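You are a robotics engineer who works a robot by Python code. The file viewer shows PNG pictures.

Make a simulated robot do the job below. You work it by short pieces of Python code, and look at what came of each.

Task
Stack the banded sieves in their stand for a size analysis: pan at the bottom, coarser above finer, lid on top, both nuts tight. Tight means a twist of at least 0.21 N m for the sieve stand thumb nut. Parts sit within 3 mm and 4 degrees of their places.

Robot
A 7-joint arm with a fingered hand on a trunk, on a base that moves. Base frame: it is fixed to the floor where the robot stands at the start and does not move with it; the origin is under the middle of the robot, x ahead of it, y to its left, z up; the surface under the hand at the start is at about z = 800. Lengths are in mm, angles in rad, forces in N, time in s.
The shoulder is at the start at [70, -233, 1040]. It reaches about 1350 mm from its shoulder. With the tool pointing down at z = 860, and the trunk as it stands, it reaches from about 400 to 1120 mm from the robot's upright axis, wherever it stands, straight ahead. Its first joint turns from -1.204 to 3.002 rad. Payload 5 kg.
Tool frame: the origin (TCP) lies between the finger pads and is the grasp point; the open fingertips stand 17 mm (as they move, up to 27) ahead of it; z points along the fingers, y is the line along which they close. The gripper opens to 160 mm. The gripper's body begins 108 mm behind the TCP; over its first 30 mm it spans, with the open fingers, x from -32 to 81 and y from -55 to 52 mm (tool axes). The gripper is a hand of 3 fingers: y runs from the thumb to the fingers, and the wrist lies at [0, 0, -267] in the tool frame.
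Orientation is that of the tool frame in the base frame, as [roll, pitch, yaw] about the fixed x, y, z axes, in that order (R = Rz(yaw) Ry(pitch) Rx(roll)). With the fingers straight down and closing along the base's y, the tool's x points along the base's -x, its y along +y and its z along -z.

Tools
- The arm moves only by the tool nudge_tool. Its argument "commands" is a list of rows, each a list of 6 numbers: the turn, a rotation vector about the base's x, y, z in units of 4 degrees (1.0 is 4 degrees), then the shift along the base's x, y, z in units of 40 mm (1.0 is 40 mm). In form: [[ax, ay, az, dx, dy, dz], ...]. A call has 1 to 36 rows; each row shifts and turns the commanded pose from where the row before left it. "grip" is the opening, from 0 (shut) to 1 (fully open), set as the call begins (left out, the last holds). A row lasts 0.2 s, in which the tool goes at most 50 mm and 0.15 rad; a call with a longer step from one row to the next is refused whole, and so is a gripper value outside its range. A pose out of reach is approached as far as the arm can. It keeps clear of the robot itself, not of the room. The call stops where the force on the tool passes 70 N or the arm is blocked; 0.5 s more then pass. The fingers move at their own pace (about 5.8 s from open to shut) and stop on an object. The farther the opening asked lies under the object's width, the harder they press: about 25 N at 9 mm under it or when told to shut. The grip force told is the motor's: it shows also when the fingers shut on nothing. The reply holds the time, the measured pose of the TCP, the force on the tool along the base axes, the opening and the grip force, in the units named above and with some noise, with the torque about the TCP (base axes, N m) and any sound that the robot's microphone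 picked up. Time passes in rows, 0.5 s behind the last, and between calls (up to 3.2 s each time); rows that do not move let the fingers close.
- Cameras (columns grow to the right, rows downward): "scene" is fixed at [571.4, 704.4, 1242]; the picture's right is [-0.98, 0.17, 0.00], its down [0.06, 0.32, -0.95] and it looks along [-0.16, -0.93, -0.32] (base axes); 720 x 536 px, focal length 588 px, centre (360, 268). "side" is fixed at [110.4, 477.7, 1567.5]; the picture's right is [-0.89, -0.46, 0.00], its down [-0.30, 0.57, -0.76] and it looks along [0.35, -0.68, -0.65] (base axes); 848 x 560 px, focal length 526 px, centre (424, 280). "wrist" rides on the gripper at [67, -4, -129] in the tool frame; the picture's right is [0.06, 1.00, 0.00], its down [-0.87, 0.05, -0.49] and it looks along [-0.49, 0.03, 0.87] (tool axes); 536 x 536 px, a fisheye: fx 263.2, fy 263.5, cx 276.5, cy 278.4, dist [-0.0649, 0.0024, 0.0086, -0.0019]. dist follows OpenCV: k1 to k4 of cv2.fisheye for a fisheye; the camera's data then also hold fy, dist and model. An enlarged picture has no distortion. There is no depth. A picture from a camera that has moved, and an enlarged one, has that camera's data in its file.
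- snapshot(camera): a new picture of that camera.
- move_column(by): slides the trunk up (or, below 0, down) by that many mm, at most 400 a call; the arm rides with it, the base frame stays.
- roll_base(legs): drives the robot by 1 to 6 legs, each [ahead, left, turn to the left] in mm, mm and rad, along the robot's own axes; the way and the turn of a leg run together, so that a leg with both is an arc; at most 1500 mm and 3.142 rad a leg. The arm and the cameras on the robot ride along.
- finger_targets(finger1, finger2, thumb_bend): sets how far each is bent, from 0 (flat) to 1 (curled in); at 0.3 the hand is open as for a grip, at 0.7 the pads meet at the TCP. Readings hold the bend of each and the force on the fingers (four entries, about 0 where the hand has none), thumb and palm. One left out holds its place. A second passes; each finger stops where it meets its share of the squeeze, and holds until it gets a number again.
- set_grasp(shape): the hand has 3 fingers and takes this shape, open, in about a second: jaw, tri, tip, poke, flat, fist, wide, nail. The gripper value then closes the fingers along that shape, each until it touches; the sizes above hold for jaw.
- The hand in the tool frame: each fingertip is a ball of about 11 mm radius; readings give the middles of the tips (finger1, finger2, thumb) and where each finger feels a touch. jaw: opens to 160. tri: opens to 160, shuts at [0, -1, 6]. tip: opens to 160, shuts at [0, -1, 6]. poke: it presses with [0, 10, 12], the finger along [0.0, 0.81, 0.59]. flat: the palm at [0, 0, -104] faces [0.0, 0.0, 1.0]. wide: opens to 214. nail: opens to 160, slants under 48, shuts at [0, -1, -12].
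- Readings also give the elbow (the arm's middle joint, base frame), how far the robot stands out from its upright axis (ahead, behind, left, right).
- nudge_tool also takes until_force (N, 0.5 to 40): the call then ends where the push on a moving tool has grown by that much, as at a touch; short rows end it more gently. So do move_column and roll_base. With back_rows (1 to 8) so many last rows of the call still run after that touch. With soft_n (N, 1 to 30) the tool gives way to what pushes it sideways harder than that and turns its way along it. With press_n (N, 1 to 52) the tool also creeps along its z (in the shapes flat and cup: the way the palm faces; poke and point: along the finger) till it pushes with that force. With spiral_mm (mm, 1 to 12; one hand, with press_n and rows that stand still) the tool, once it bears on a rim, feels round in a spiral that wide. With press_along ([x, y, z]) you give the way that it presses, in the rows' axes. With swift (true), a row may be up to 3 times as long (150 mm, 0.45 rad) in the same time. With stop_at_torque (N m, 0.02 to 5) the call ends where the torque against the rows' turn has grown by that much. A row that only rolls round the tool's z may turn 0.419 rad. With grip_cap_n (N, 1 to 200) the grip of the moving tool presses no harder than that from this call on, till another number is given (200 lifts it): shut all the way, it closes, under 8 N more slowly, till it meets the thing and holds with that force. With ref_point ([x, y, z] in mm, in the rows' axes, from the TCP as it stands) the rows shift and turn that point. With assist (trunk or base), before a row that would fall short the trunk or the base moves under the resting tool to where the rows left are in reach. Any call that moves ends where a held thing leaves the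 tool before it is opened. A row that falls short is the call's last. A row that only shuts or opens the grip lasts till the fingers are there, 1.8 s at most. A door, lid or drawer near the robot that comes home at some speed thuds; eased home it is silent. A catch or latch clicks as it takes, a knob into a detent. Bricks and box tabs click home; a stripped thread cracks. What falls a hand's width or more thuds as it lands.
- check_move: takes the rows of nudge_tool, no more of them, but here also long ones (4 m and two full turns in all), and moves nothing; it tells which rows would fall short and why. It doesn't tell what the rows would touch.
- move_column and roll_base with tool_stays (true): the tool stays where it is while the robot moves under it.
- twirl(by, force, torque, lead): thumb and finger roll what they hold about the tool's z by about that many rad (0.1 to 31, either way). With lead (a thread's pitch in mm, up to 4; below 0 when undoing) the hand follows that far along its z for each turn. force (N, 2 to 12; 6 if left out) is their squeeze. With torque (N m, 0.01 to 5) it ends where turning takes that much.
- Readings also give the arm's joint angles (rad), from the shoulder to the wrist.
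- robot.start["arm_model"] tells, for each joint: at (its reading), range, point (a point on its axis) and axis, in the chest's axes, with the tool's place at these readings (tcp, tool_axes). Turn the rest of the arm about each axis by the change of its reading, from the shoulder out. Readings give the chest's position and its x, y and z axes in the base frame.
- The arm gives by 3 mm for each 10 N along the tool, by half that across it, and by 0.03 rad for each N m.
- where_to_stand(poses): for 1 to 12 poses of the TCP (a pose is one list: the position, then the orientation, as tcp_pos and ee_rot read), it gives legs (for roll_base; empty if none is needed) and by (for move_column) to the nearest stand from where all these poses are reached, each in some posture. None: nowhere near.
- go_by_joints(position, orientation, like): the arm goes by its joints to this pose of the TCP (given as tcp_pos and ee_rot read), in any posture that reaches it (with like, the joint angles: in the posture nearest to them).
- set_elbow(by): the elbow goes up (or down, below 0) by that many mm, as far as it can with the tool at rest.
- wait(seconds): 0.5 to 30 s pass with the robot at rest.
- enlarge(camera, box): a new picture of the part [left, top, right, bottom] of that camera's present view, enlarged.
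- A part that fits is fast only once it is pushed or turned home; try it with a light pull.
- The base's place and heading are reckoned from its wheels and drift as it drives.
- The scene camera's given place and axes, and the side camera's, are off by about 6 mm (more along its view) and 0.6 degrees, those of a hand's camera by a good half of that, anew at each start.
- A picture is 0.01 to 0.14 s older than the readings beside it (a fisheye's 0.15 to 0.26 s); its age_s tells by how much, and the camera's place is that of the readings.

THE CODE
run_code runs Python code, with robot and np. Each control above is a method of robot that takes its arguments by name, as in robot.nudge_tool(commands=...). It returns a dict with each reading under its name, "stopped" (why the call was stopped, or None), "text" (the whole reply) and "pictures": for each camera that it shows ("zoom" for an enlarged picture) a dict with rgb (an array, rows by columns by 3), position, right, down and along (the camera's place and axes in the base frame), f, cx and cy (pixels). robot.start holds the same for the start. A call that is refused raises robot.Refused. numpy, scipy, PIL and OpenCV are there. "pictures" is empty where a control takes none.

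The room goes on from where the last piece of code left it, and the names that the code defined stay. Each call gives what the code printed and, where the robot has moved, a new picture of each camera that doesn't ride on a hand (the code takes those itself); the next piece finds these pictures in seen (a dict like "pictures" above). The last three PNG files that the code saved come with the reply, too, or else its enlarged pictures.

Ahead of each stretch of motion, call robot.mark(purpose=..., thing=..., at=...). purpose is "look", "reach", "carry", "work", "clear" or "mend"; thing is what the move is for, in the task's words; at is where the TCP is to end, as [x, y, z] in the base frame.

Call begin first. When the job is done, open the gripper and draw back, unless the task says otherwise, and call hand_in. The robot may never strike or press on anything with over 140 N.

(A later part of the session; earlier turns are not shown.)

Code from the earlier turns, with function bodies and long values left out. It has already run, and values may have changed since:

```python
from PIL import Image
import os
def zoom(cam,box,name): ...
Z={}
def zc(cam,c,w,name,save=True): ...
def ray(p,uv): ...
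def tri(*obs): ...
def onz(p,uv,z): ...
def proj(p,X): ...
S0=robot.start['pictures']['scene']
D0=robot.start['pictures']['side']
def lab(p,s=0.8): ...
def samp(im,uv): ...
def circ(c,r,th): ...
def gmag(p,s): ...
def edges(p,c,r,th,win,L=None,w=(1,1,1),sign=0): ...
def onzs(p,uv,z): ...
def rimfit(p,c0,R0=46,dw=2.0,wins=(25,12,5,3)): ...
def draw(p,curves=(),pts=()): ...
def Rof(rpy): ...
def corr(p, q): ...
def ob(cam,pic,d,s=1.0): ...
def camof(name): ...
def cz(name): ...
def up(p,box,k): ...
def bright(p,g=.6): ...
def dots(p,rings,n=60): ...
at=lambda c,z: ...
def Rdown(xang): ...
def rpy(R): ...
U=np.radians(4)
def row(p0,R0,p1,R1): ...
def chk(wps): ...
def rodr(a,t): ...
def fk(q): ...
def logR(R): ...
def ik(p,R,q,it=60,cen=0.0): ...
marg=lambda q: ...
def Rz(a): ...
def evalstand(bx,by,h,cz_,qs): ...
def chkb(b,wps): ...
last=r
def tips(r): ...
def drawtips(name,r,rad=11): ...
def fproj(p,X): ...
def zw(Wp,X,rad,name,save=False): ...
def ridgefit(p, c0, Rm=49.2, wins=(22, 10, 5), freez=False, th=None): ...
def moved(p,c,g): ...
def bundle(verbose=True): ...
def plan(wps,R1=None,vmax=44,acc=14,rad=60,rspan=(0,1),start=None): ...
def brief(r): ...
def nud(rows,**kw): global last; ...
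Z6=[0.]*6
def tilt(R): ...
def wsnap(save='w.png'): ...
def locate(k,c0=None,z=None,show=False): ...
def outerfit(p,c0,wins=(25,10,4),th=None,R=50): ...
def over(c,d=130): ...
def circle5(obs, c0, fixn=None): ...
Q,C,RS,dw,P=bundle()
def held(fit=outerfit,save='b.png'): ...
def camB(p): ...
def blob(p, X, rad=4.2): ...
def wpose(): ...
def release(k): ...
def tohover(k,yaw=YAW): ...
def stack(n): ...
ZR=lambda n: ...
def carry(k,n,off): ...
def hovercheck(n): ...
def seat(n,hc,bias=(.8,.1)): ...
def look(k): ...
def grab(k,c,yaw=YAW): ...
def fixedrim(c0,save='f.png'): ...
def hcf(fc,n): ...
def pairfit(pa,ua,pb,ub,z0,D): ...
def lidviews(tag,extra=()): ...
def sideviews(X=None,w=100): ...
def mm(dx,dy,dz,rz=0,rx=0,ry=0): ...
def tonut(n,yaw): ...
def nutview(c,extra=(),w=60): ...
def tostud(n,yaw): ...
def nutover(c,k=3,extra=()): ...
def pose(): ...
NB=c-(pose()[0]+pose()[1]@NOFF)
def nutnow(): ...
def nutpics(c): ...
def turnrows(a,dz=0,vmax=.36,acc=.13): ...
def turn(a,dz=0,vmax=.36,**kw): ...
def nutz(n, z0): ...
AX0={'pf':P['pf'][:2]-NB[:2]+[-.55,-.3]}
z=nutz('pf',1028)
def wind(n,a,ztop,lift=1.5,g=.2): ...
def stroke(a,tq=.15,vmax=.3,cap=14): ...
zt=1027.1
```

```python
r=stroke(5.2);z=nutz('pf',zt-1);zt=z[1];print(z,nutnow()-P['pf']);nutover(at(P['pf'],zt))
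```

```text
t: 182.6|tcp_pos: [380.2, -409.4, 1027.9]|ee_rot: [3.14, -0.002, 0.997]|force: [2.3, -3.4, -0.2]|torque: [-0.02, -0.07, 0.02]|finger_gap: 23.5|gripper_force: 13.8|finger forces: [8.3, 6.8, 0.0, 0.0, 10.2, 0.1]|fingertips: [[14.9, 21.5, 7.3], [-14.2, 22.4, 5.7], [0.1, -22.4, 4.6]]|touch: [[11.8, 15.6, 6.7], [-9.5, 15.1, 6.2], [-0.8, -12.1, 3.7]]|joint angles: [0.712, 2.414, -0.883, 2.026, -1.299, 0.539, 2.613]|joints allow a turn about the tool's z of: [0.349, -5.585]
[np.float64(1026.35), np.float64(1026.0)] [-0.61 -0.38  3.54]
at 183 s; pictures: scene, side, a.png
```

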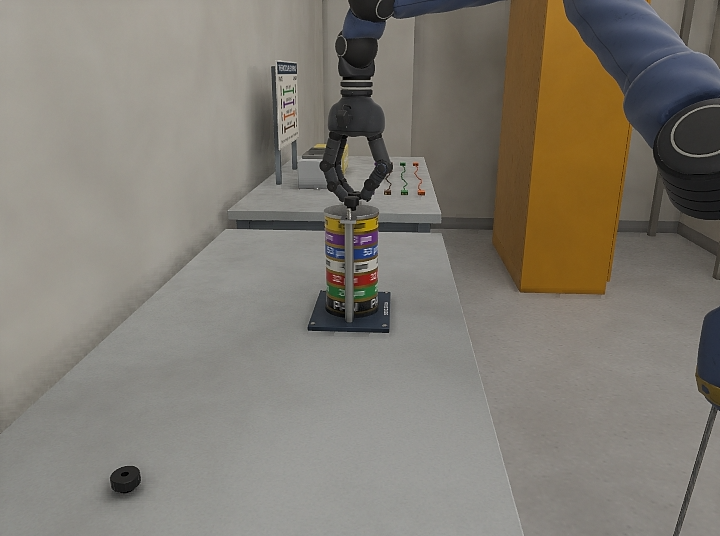

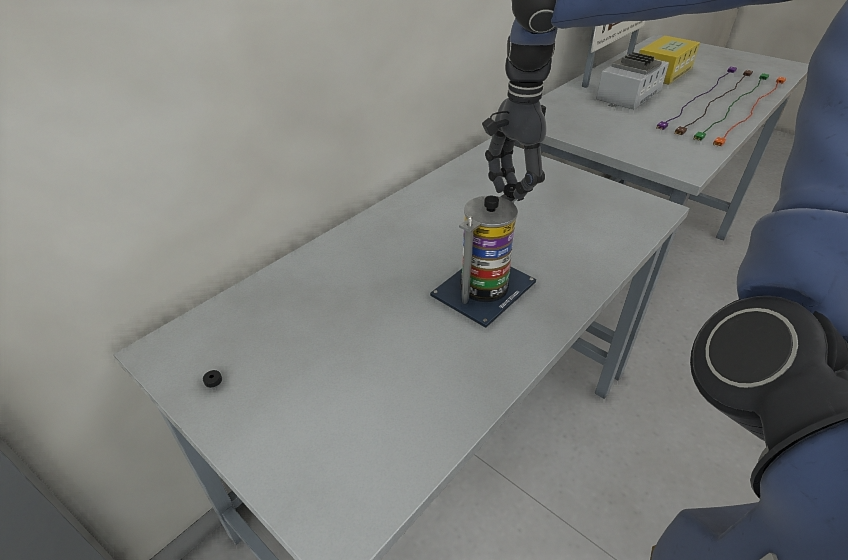

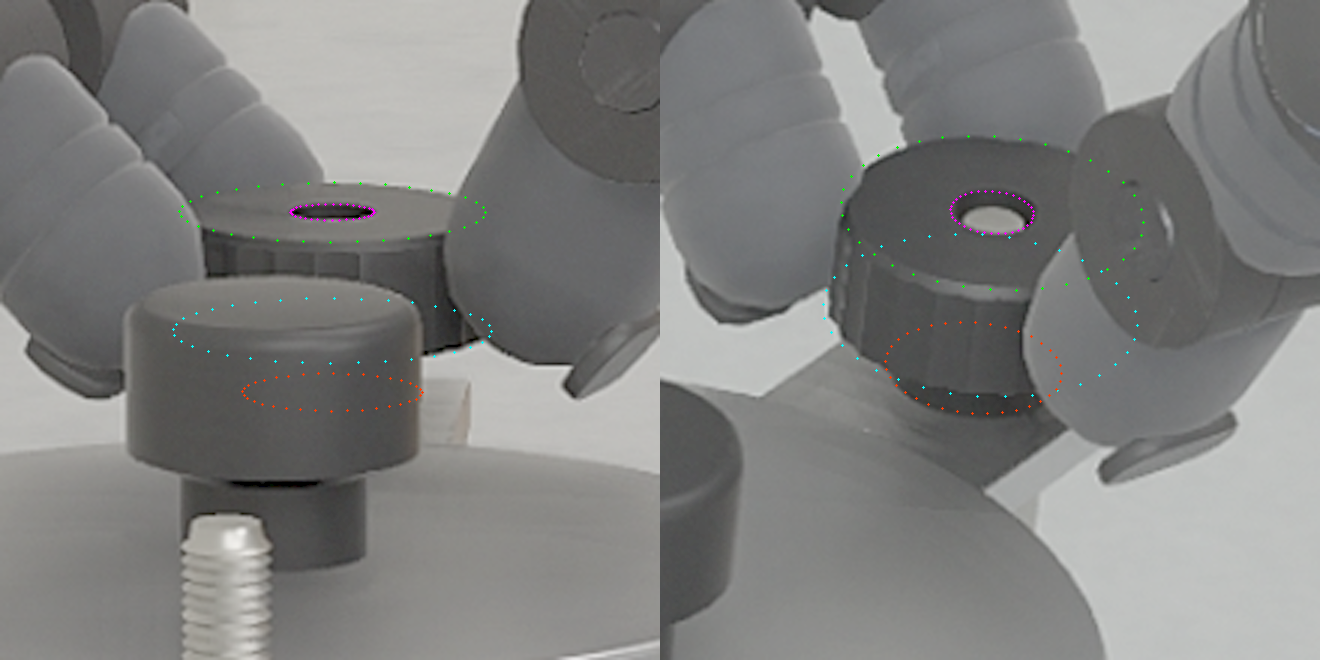

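```python
def wind2(a,d=(0,0,0),g=.2):
    p0,R0=pose();ref=R0@[0,2.8,0]
    rows=[[0,0,.12/U]+list(np.array(d)/40)]+turnrows(-(a-.12),0,.4,.2)
    return nud([Z6]+rows,grip=g,ref_point=list(ref))
r=wind2(5.2,(.3,-.4,0))
if not r['stopped']:
    r=stroke(5.2,vmax=.26);z=nutz('pf',zt-1);zt=z[1];print(z,nutnow()-P['pf']);nutover(at(P['pf'],zt))
```

```text
t: 188.0|tcp_pos: [382.2, -407.3, 1027.1]|ee_rot: [-3.139, -0.002, -0.079]|force: [0.0, 0.0, 0.9]|torque: [-0.01, -0.01, 0.01]|finger_gap: 32.9|gripper_force: 0.1|finger forces: [0.0, 0.0, 0.1, 0.0, 0.0, 0.0]|fingertips: [[14.4, 27.3, 6.3], [-14.3, 26.1, 5.8], [-0.4, -28.1, 3.7]]|joint angles: [0.513, 2.538, -0.946, 2.044, -1.011, 0.62, -2.531]|joints allow a turn about the tool's z of: [5.585, -0.349]
t: 193.8|tcp_pos: [380.4, -411.4, 1026.1]|ee_rot: [3.141, 0.005, 1.022]|force: [1.7, -1.9, -0.1]|torque: [-0.04, -0.05, 0.21]|finger_gap: 23.2|gripper_force: 13.6|finger forces: [10.1, 5.6, 0.0, 0.0, 12.1, 0.1]|fingertips: [[14.9, 22.5, 6.0], [-15.1, 20.8, 6.0], [0.0, -21.2, 3.8]]|touch: [[9.7, 16.0, 6.2], [-8.4, 15.8, 6.1], [1.8, -12.8, 3.7]]|joint angles: [0.679, 2.431, -0.892, 2.03, -1.258, 0.55, 2.597]|joints allow a turn about the tool's z of: [0.349, -5.585]|stopped in row 23: the torque grew by the amount asked; the commanded pose is now the measured one
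[np.float64(1025.45), np.float64(1025.1)] [-0.38 -2.32  1.73]
at 194 s; pictures: scene, side, a.png
```

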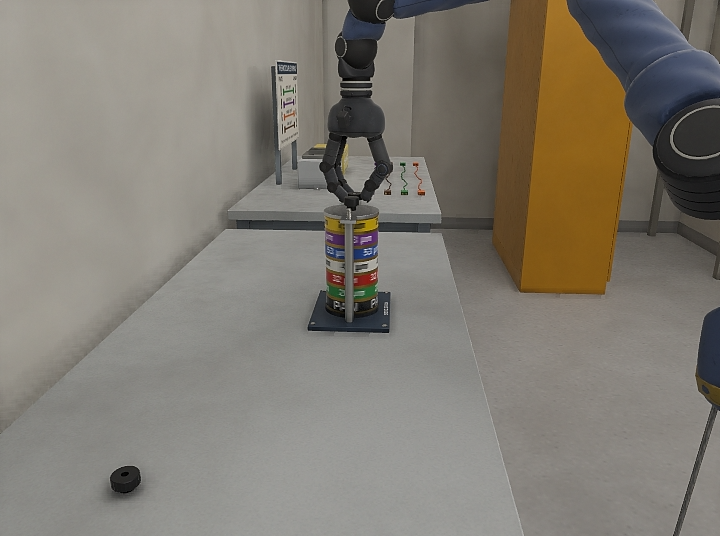

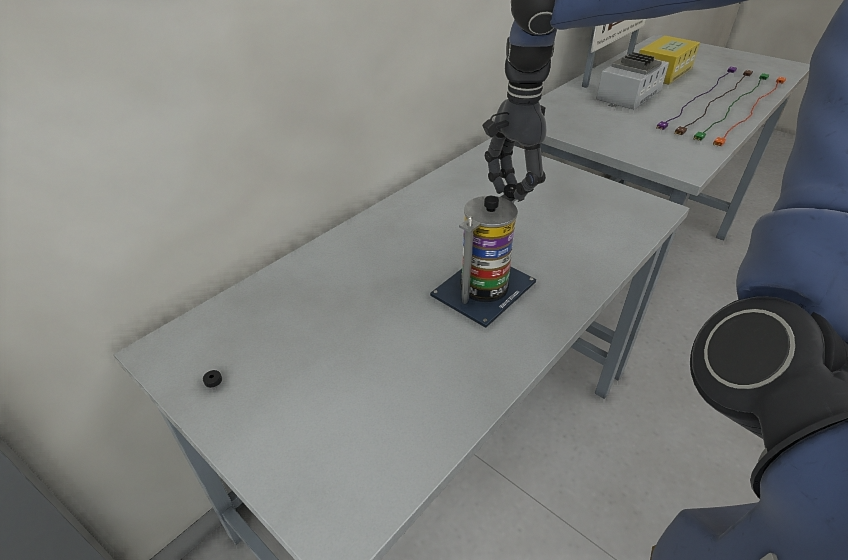

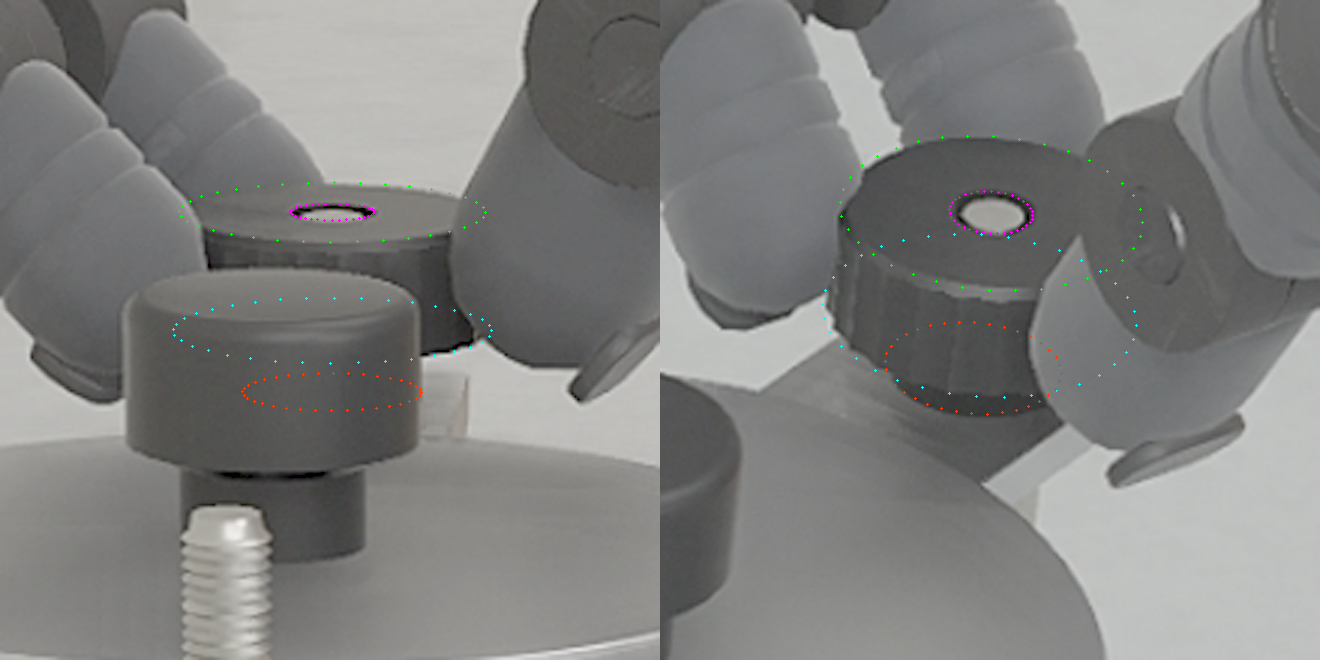

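```python
def snug(a,tq,step=.03,cap=25,first=True):
    p0,R0=pose();ref=list(R0@[0,2.8,0]);n=int(round(a/step))
    kw=dict(grip=0.0,grip_cap_n=cap) if first else {}
    return nud(([Z6] if first else [])+[[0,0,-step/U,0,0,0]]*n,ref_point=ref,stop_at_torque=tq,**kw)
def nutwrist():
    W=wsnap(None);p0,R0=wpose();zw(W,p0+R0@[0,3,3],24,'n_w');return bright(Z['n_w'],.5)['rgb']
i0=nutwrist()
r=snug(.3,.13);i1=nutwrist();Image.fromarray(np.hstack([i0,i1])).save('b.png')
```

```text
t: 196.3|tcp_pos: [380.4, -411.4, 1026.0]|ee_rot: [3.137, -0.001, 0.906]|force: [1.1, 3.1, 1.0]|torque: [0.02, -0.04, 0.23]|finger_gap: 21.6|gripper_force: 24.9|finger forces: [16.6, 9.4, 0.1, 0.0, 23.4, 0.0]|fingertips: [[14.8, 21.1, 6.3], [-14.6, 19.3, 5.6], [0.0, -21.2, 3.8]]|touch: [[9.7, 15.8, 6.5], [-9.2, 15.1, 5.6], [1.6, -12.2, 4.1]]|joint angles: [0.695, 2.426, -0.892, 2.03, -1.269, 0.543, 2.712]|joints allow a turn about the tool's z of: [0.175, -5.76]|stopped in row 7: the torque grew by the amount asked; the commanded pose is now the measured one
at 196 s; pictures: scene, side, b.png
```

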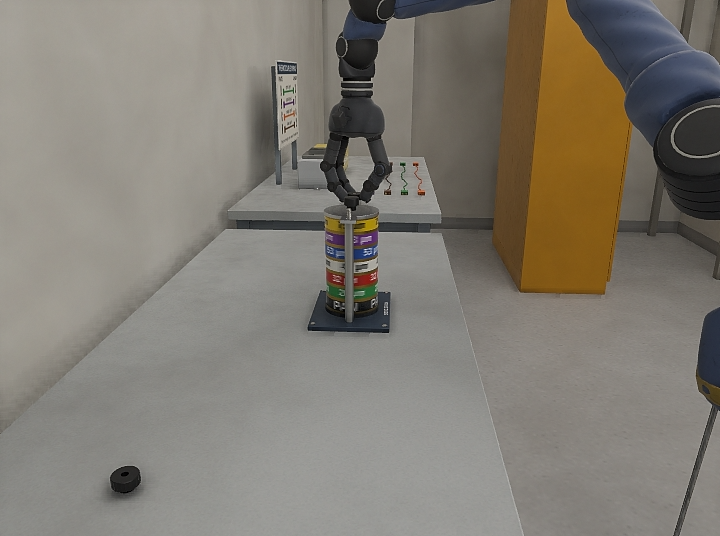

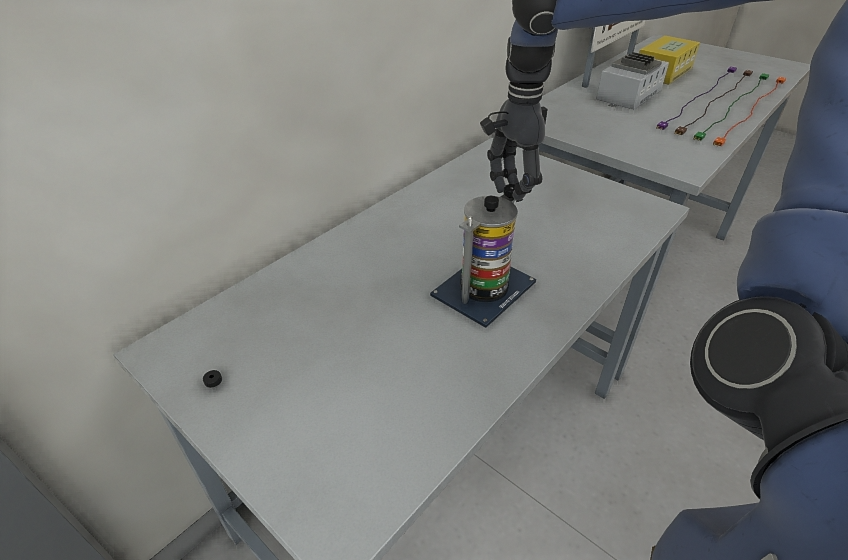

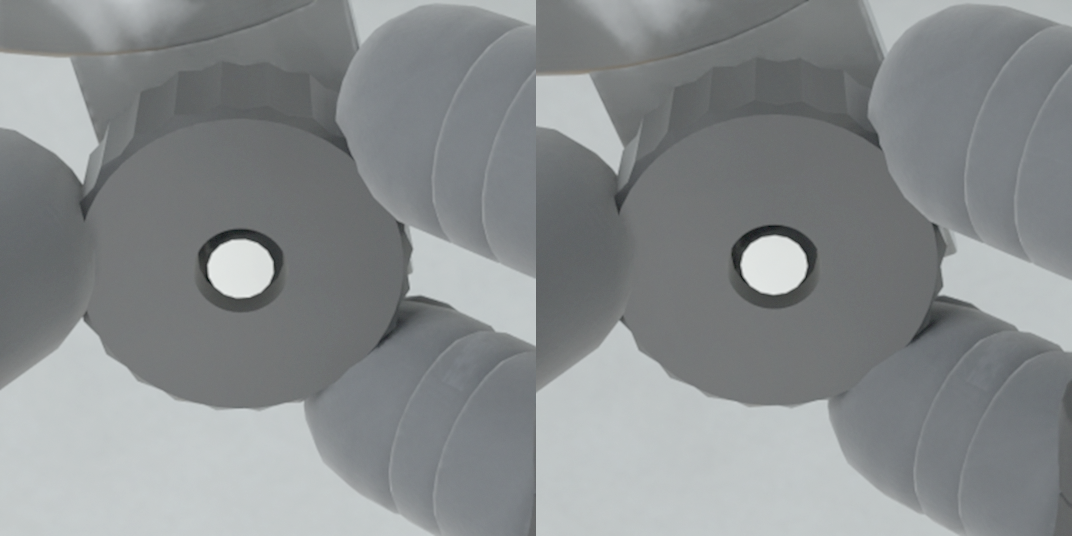

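```python
r=snug(.12,.16,step=.03,first=False);i2=nutwrist();Image.fromarray(np.hstack([i1,i2])).save('b.png')
```

```text
t: 197.7|tcp_pos: [380.6, -411.0, 1026.1]|ee_rot: [3.137, -0.004, 0.79]|force: [0.5, 3.2, -0.7]|torque: [-0.01, -0.05, 0.4]|finger_gap: 21.6|gripper_force: 25.0|finger forces: [18.7, 8.7, 0.0, 0.1, 25.3, 0.0]|fingertips: [[14.8, 21.1, 6.3], [-14.6, 19.3, 5.6], [0.0, -21.2, 3.8]]|touch: [[10.3, 15.9, 6.1], [-9.0, 15.1, 5.9], [1.6, -12.8, 2.8]]|joint angles: [0.705, 2.421, -0.892, 2.03, -1.279, 0.541, 2.824]|joints allow a turn about the tool's z of: [0.175, -5.76]
at 198 s; pictures: scene, side, b.png
```

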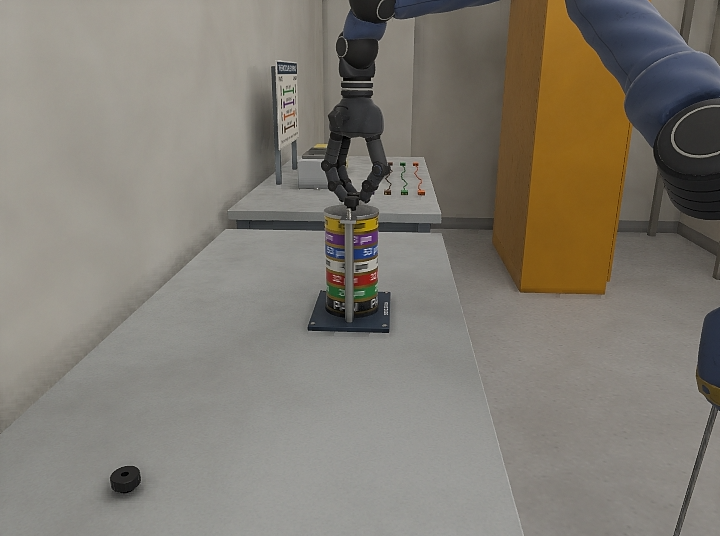

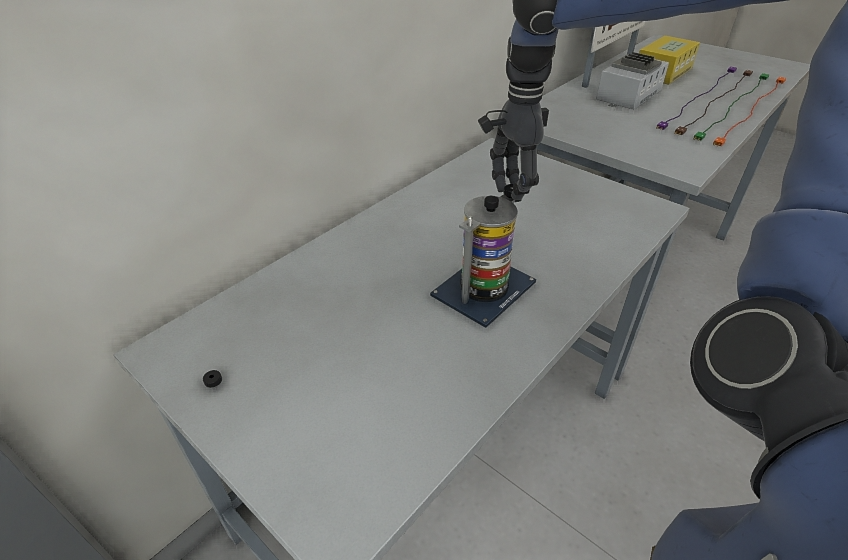

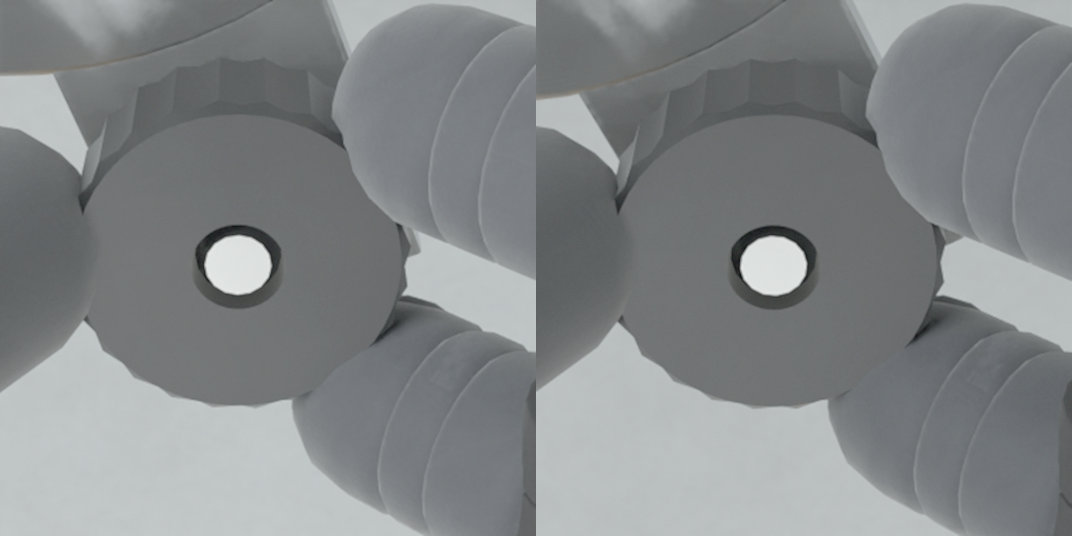

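```python
p0,_=pose();robot.mark(purpose='clear',thing='thumb nut',at=list(at(p0,1072)));nud([Z6],grip=.3)
def tonut(n,yaw):
    c=P[n];p0,_=pose();robot.mark(purpose='reach',thing='thumb nut',at=list(c+[0,0,2]))
    rows=plan([at(p0,1074),at(over(c,130),1074),at(c,920),at(c,852)],Rdown(yaw),rad=[16,60,45],acc=11,rspan=(.05,.96))
    t=robot.check_move(commands=rows)['text'].split('\n')[0];print(len(rows),t,np.array(rows)[:,2].sum()*4);assert t.startswith('every')
    nud(rows);nutview(c)
tonut('nA',212)
```

```text
t: 199.5|tcp_pos: [379.2, -409.0, 1027.8]|ee_rot: [3.137, -0.005, 0.778]|force: [0.3, -0.3, -0.1]|mean force: [0.41, 0.8, -0.15]|torque: [0.0, -0.04, 0.02]|finger_gap: 48.8|gripper_force: 0.1|finger forces: [0.0, 0.1, 0.0, 0.0, 0.0, 0.0]|fingertips: [[14.6, 35.5, 6.6], [-15.0, 35.0, 5.3], [-0.2, -35.9, 5.3]]|joint angles: [0.705, 2.421, -0.89, 2.03, -1.281, 0.541, 2.836]|joints allow a turn about the tool's z of: [0.175, -5.76]
26 every row is in reach 167.42363780363198
t: 205.2|tcp_pos: [735.9, 123.0, 852.3]|ee_rot: [-3.139, -0.003, -2.586]|force: [0.5, -0.1, -0.6]|torque: [-0.05, 0.0, -0.02]|finger_gap: 48.8|gripper_force: 0.0|finger forces: [0.0, 0.0, 0.0, 0.1, 0.0, 0.0]|fingertips: [[14.6, 35.5, 6.6], [-15.0, 35.0, 5.3], [-0.2, -35.9, 5.3]]|joint angles: [-0.813, 2.428, 0.351, 1.573, -0.909, 0.538, 0.702]|joints allow a turn about the tool's z of: [2.443, -3.84]
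wrist [238.41 266.8 ]
a_sc [268.11 229.93]
a_si [269.71 229.52]
at 205 s; pictures: scene, side, w.png, a.png
```

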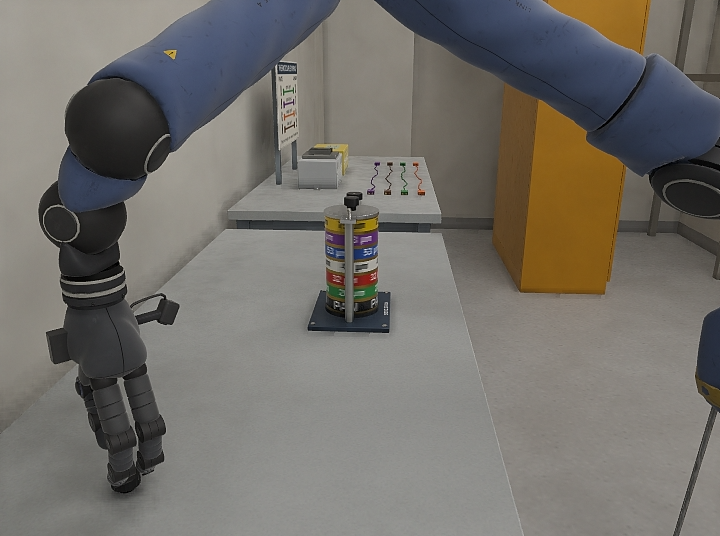

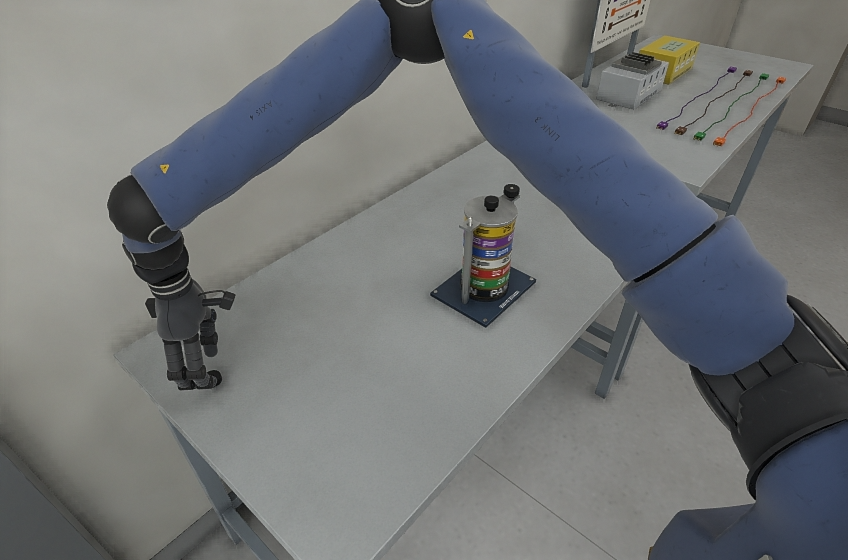

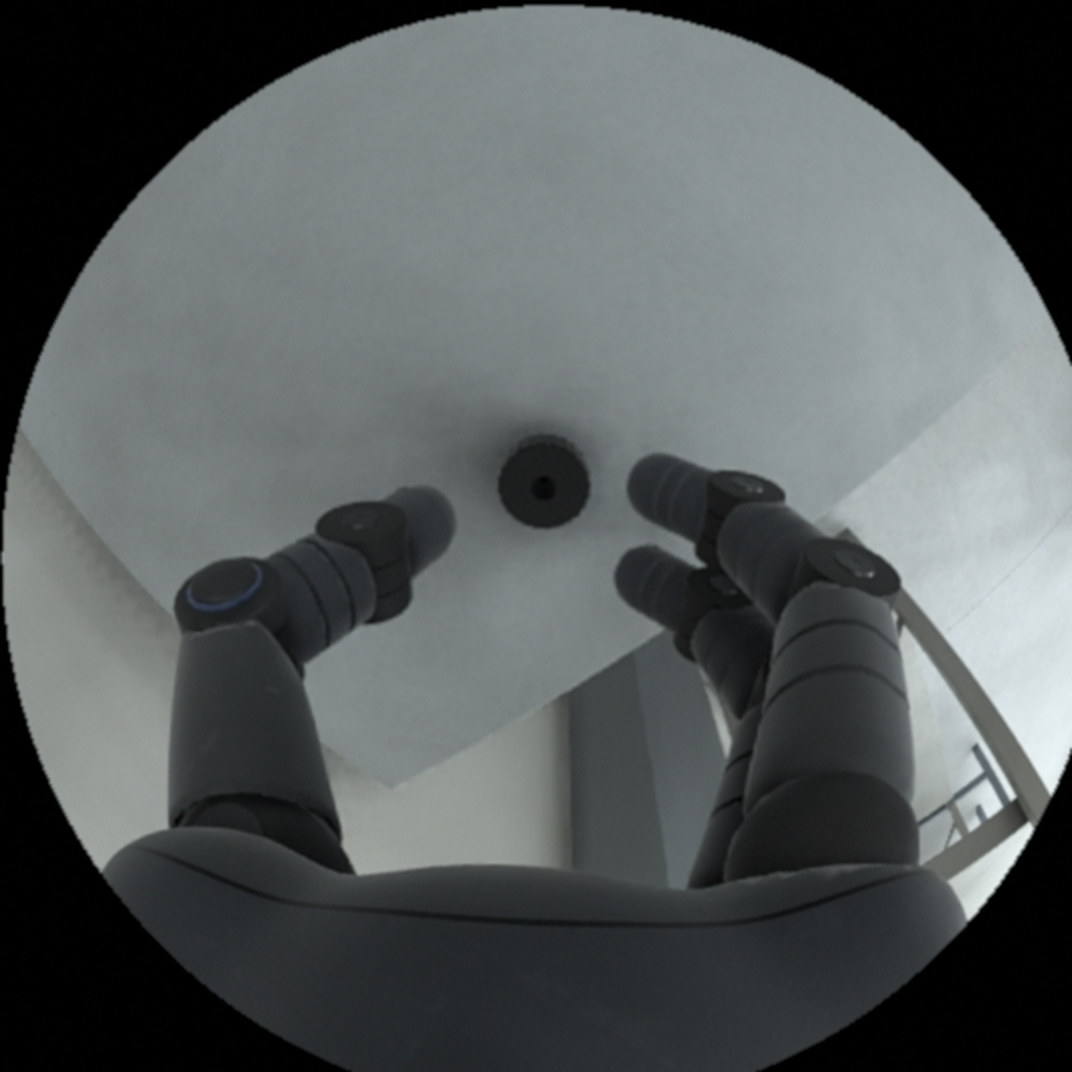

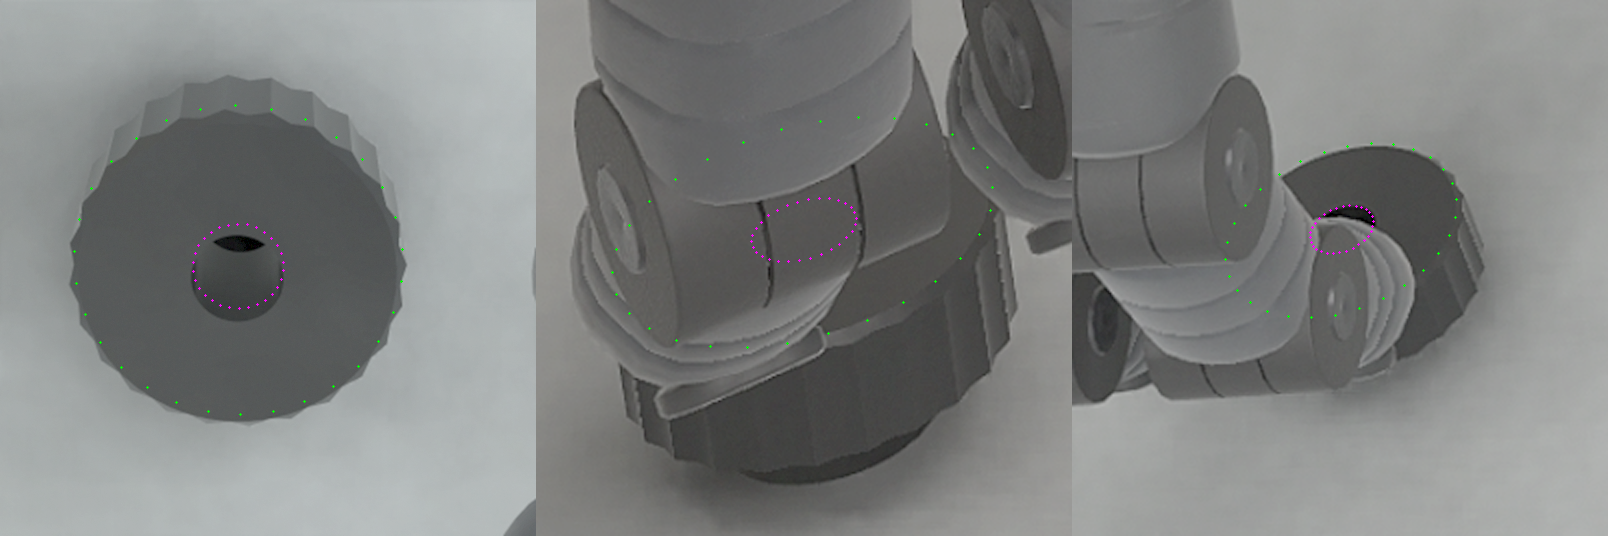

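```python
c=onz(cz('n_w'),(237.5,278),818.4);print(c-P['nA'])
Rg=Rdown(212);tg=c-Rg@[0,2,2.3];pw,Rw=wpose();print(pw-pose()[0])
nud(plan([tg],Rg,vmax=12,acc=6,start=(pw,pose()[1])),grip=.27)
i0=nutwrist()
r=nud([Z6],grip=.04,grip_cap_n=14)
p0,R0=wpose();nutview(p0+R0@[0,3,2]);Image.fromarray(i0).save('b.png')
```

```text
[ 1.48  0.9  -1.51]
[ 1.04  1.73 -0.71]
t: 207.3|tcp_pos: [733.3, 119.8, 819.8]|ee_rot: [3.137, 0.002, -2.587]|force: [0.8, 0.0, -0.6]|torque: [-0.01, 0.0, 0.01]|finger_gap: 43.7|gripper_force: 0.0|finger forces: [0.0, 0.0, 0.1, 0.1, 0.1, 0.0]|fingertips: [[15.7, 32.1, 6.2], [-14.9, 32.3, 5.6], [-0.4, -33.7, 5.1]]|joint angles: [-0.848, 2.409, 0.354, 1.581, -0.876, 0.503, 0.712]|joints allow a turn about the tool's z of: [2.443, -3.84]
t: 208.3|tcp_pos: [733.6, 119.7, 819.5]|ee_rot: [3.137, 0.002, -2.587]|force: [0.9, 0.0, 0.2]|mean force: [-0.03, 0.25, 0.04]|torque: [-0.03, 0.01, -0.02]|finger_gap: 24.4|gripper_force: 9.7|finger forces: [3.1, 4.7, 0.0, 0.0, 7.6, 0.0]|fingertips: [[16.1, 21.8, 6.0], [-14.6, 22.5, 5.9], [-1.4, -21.3, 3.7]]|touch: [[10.2, 14.6, 6.2], [-11.7, 16.2, 6.5], [0.7, -11.8, 4.0]]|joint angles: [-0.848, 2.41, 0.353, 1.581, -0.876, 0.503, 0.712]|joints allow a turn about the tool's z of: [2.443, -3.84]
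wrist [238.45 267.5 ]
a_sc [269.12 229.32]
a_si [268.29 229.88]
at 208 s; pictures: scene, side, w.png, a.png, b.png
```

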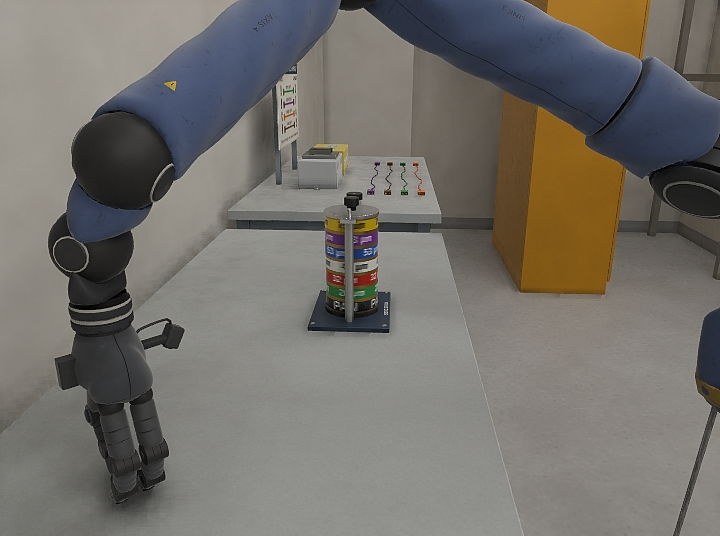

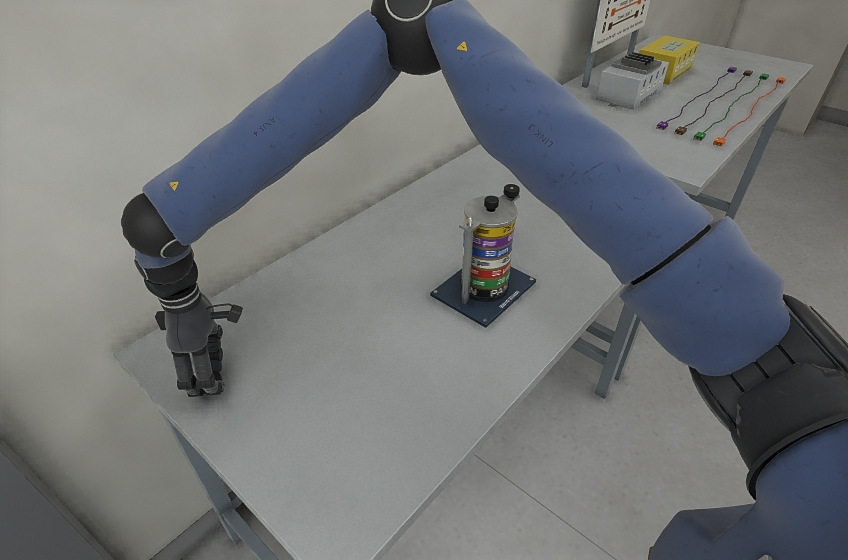

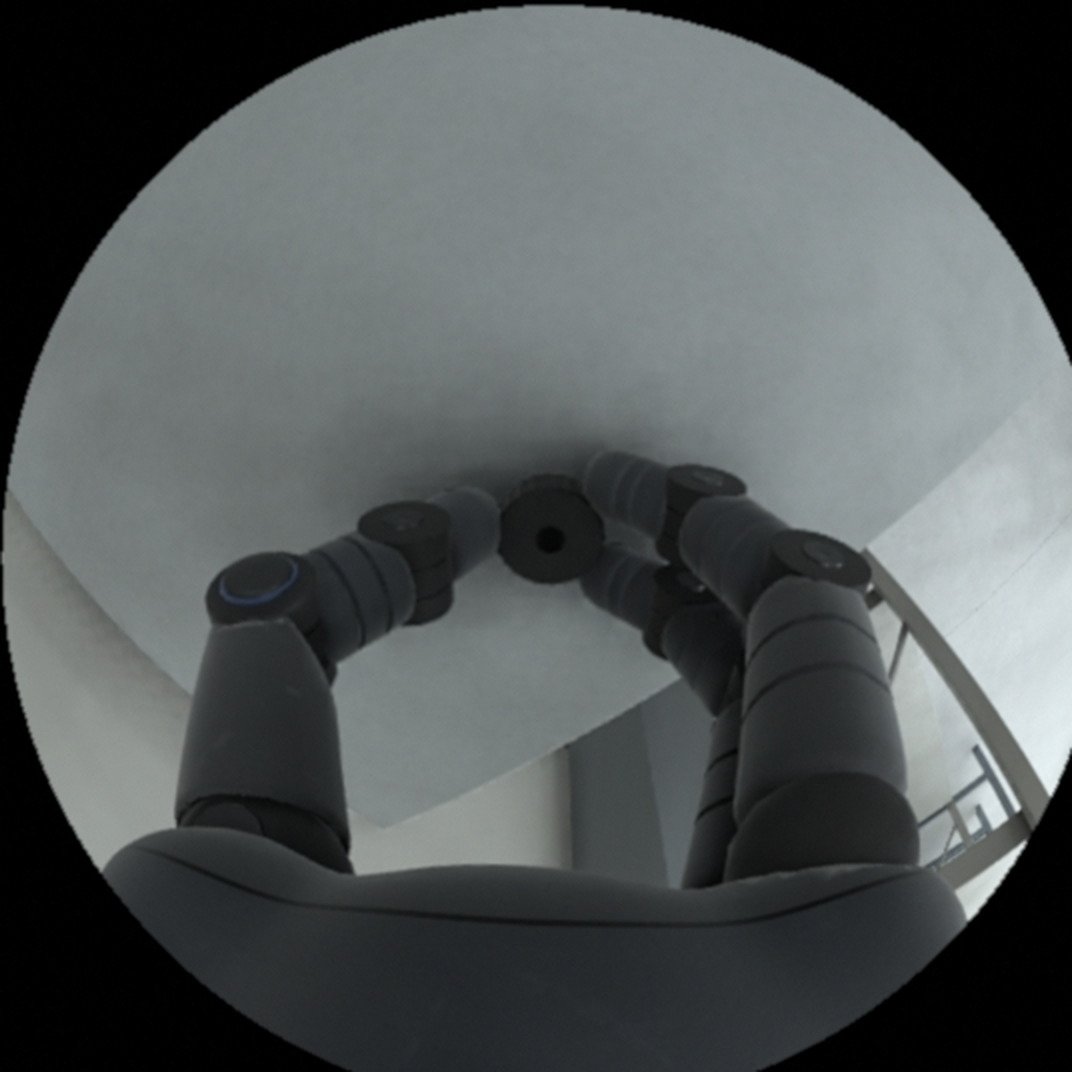

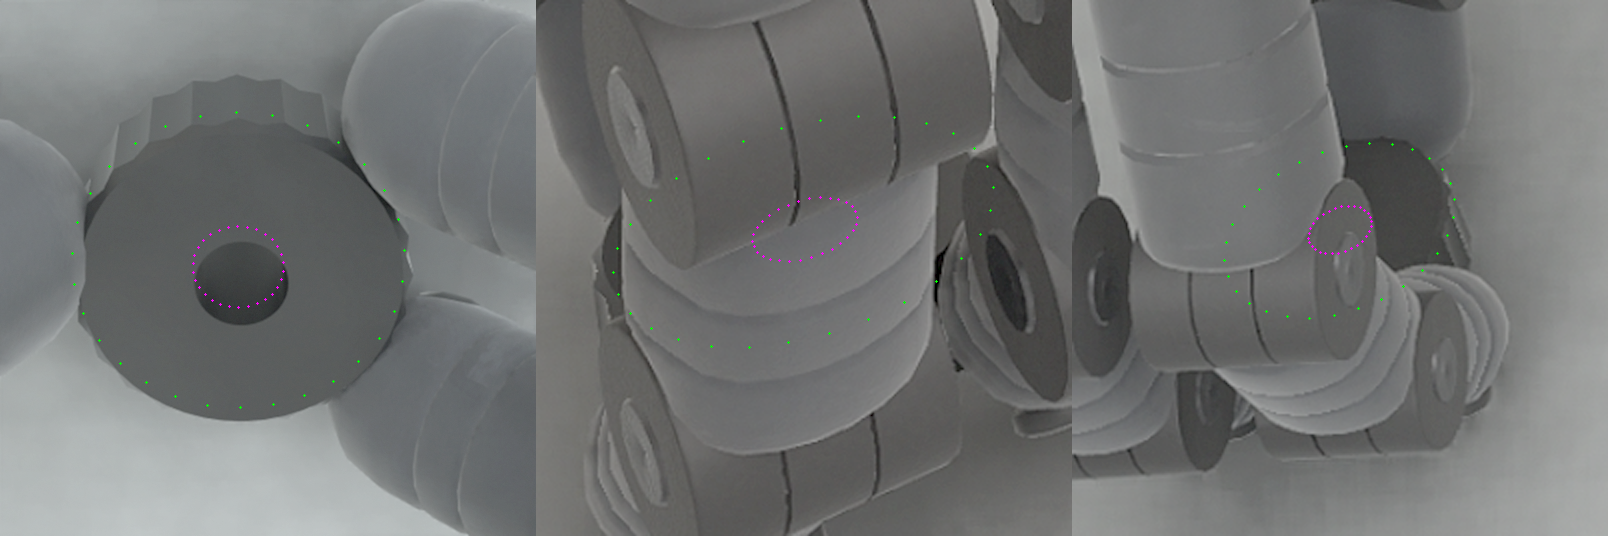

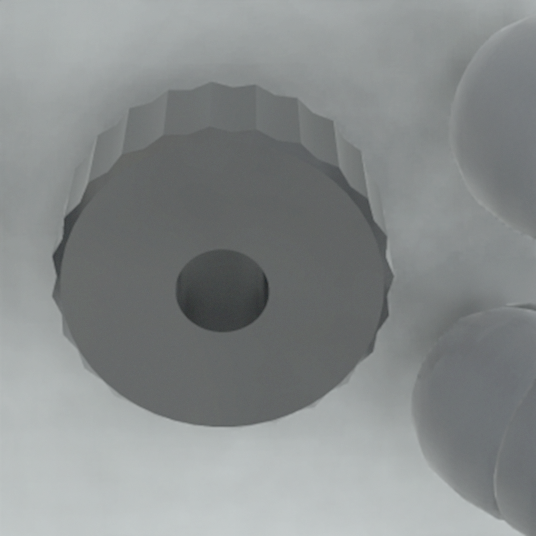

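```python
NOFF=np.array([-1.5,3.2,2.])
tostud('pn',362)
```

```text
26 every row is in reach
t: 213.8|tcp_pos: [417.7, -275.4, 1051.4]|ee_rot: [-3.14, 0.008, 0.037]|force: [-0.3, 0.3, -0.7]|torque: [-0.03, -0.02, -0.03]|finger_gap: 23.2|gripper_force: 9.8|finger forces: [3.1, 5.3, 0.0, 0.1, 7.9, 0.0]|fingertips: [[14.7, 20.7, 6.3], [-14.6, 22.5, 5.9], [-0.1, -22.2, 4.3]]|touch: [[10.5, 13.6, 4.9], [-12.1, 15.5, 6.5], [0.7, -11.4, 5.4]]|joint angles: [0.511, 2.398, -0.611, 2.129, -1.216, 0.614, -2.407]|joints allow a turn about the tool's z of: [5.411, -0.524]
nut by pose [-3.96  1.93 26.03]
wrist [236.08 265.81]
a_sc [268.65 228.53]
a_si [269.93 229.23]
at 214 s; pictures: scene, side, w.png, a.png
```

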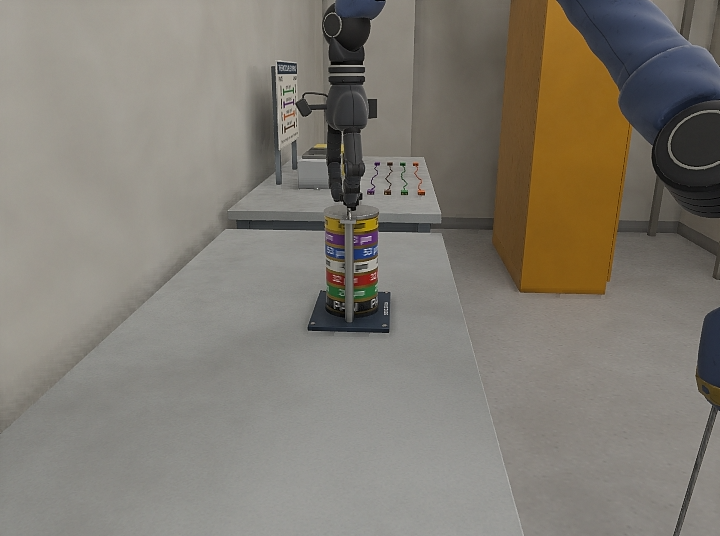

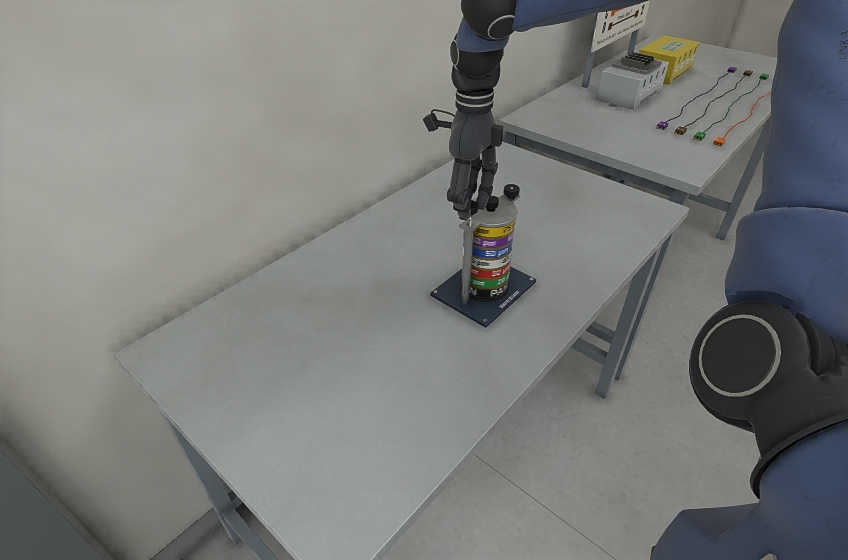

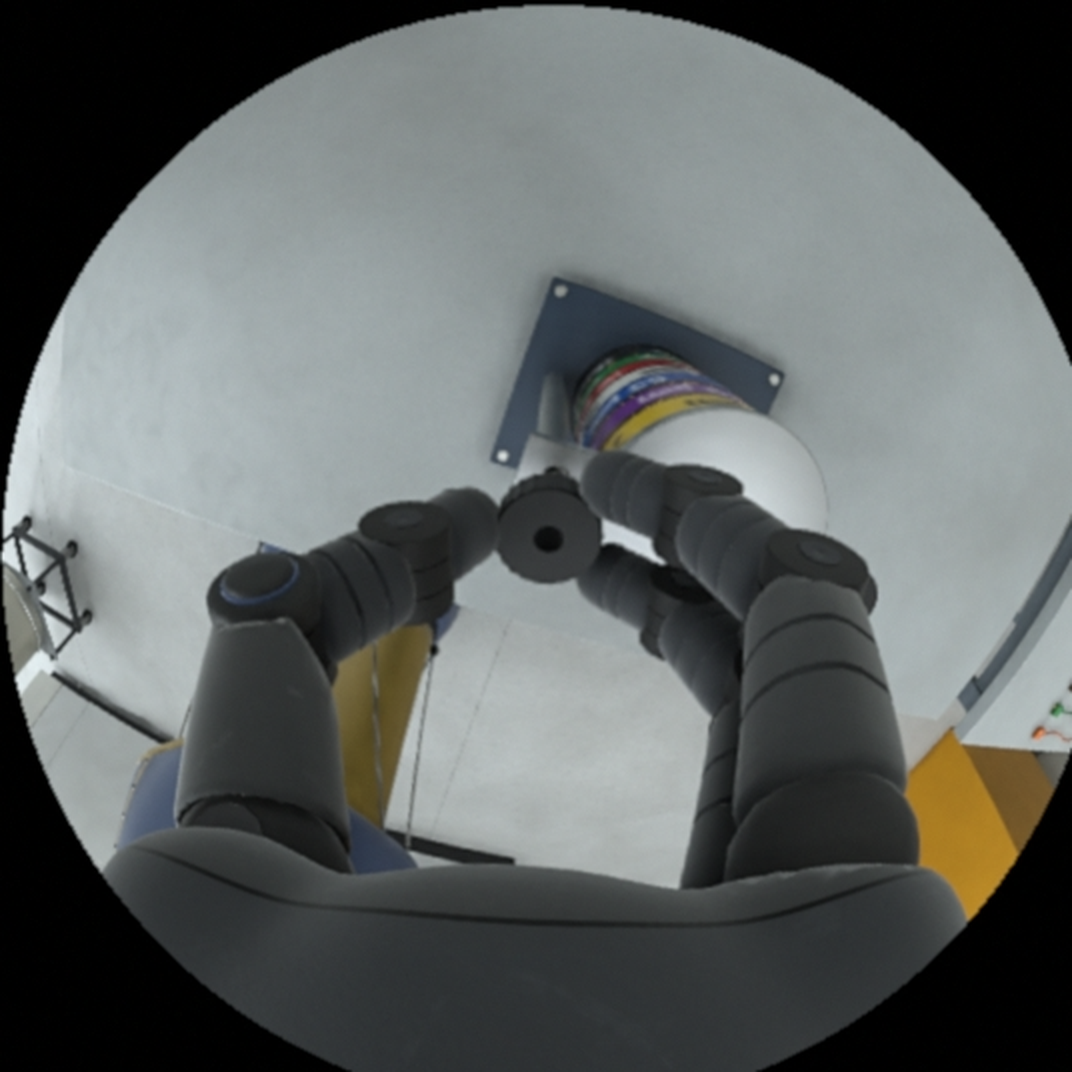

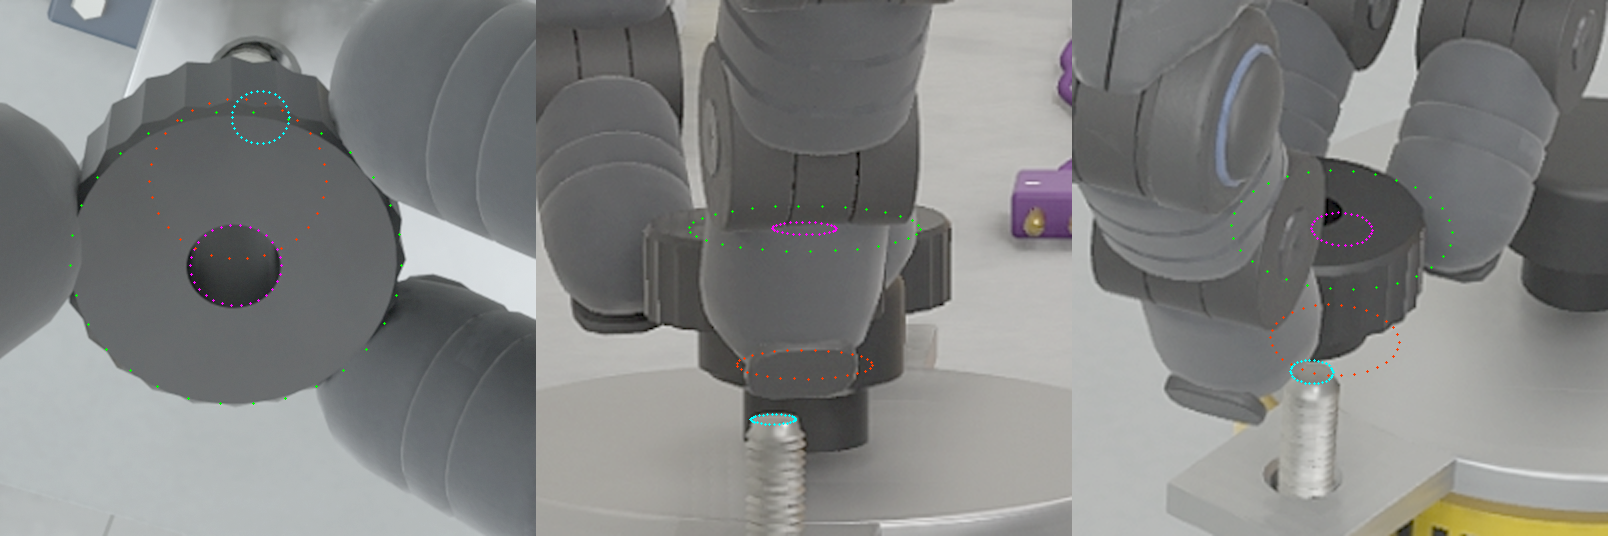

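```python
c,e=tri((cz('n_sc'),(228,232)),(cz('n_si'),(240,209)));print(c-P['pn'],e)
nutover(c,extra=[(P['pn'],3)])
p=cz('n_w');p0,R0=wpose();h=onz(p,(256,76),1006.8-(c[2]-(p0+R0@NOFF)[2]));print('wrist: nut - ear hole',onz(p,(233.5,266),(p0+R0@NOFF)[2])-h)
print('nut by reading',np.array(last['tcp_pos'])+Rof(last['ee_rot'])@NOFF-P['pn'],tilt(pose()[1]))
```

```text
[ 1.47 -0.67 25.67] [0.58, 0.58]
wrist: nut - ear hole [-1.78  1.91 43.33]
nut by reading [ 0.85  0.47 24.94] [-0.46  0.07]
at 214 s; pictures: a.png
```

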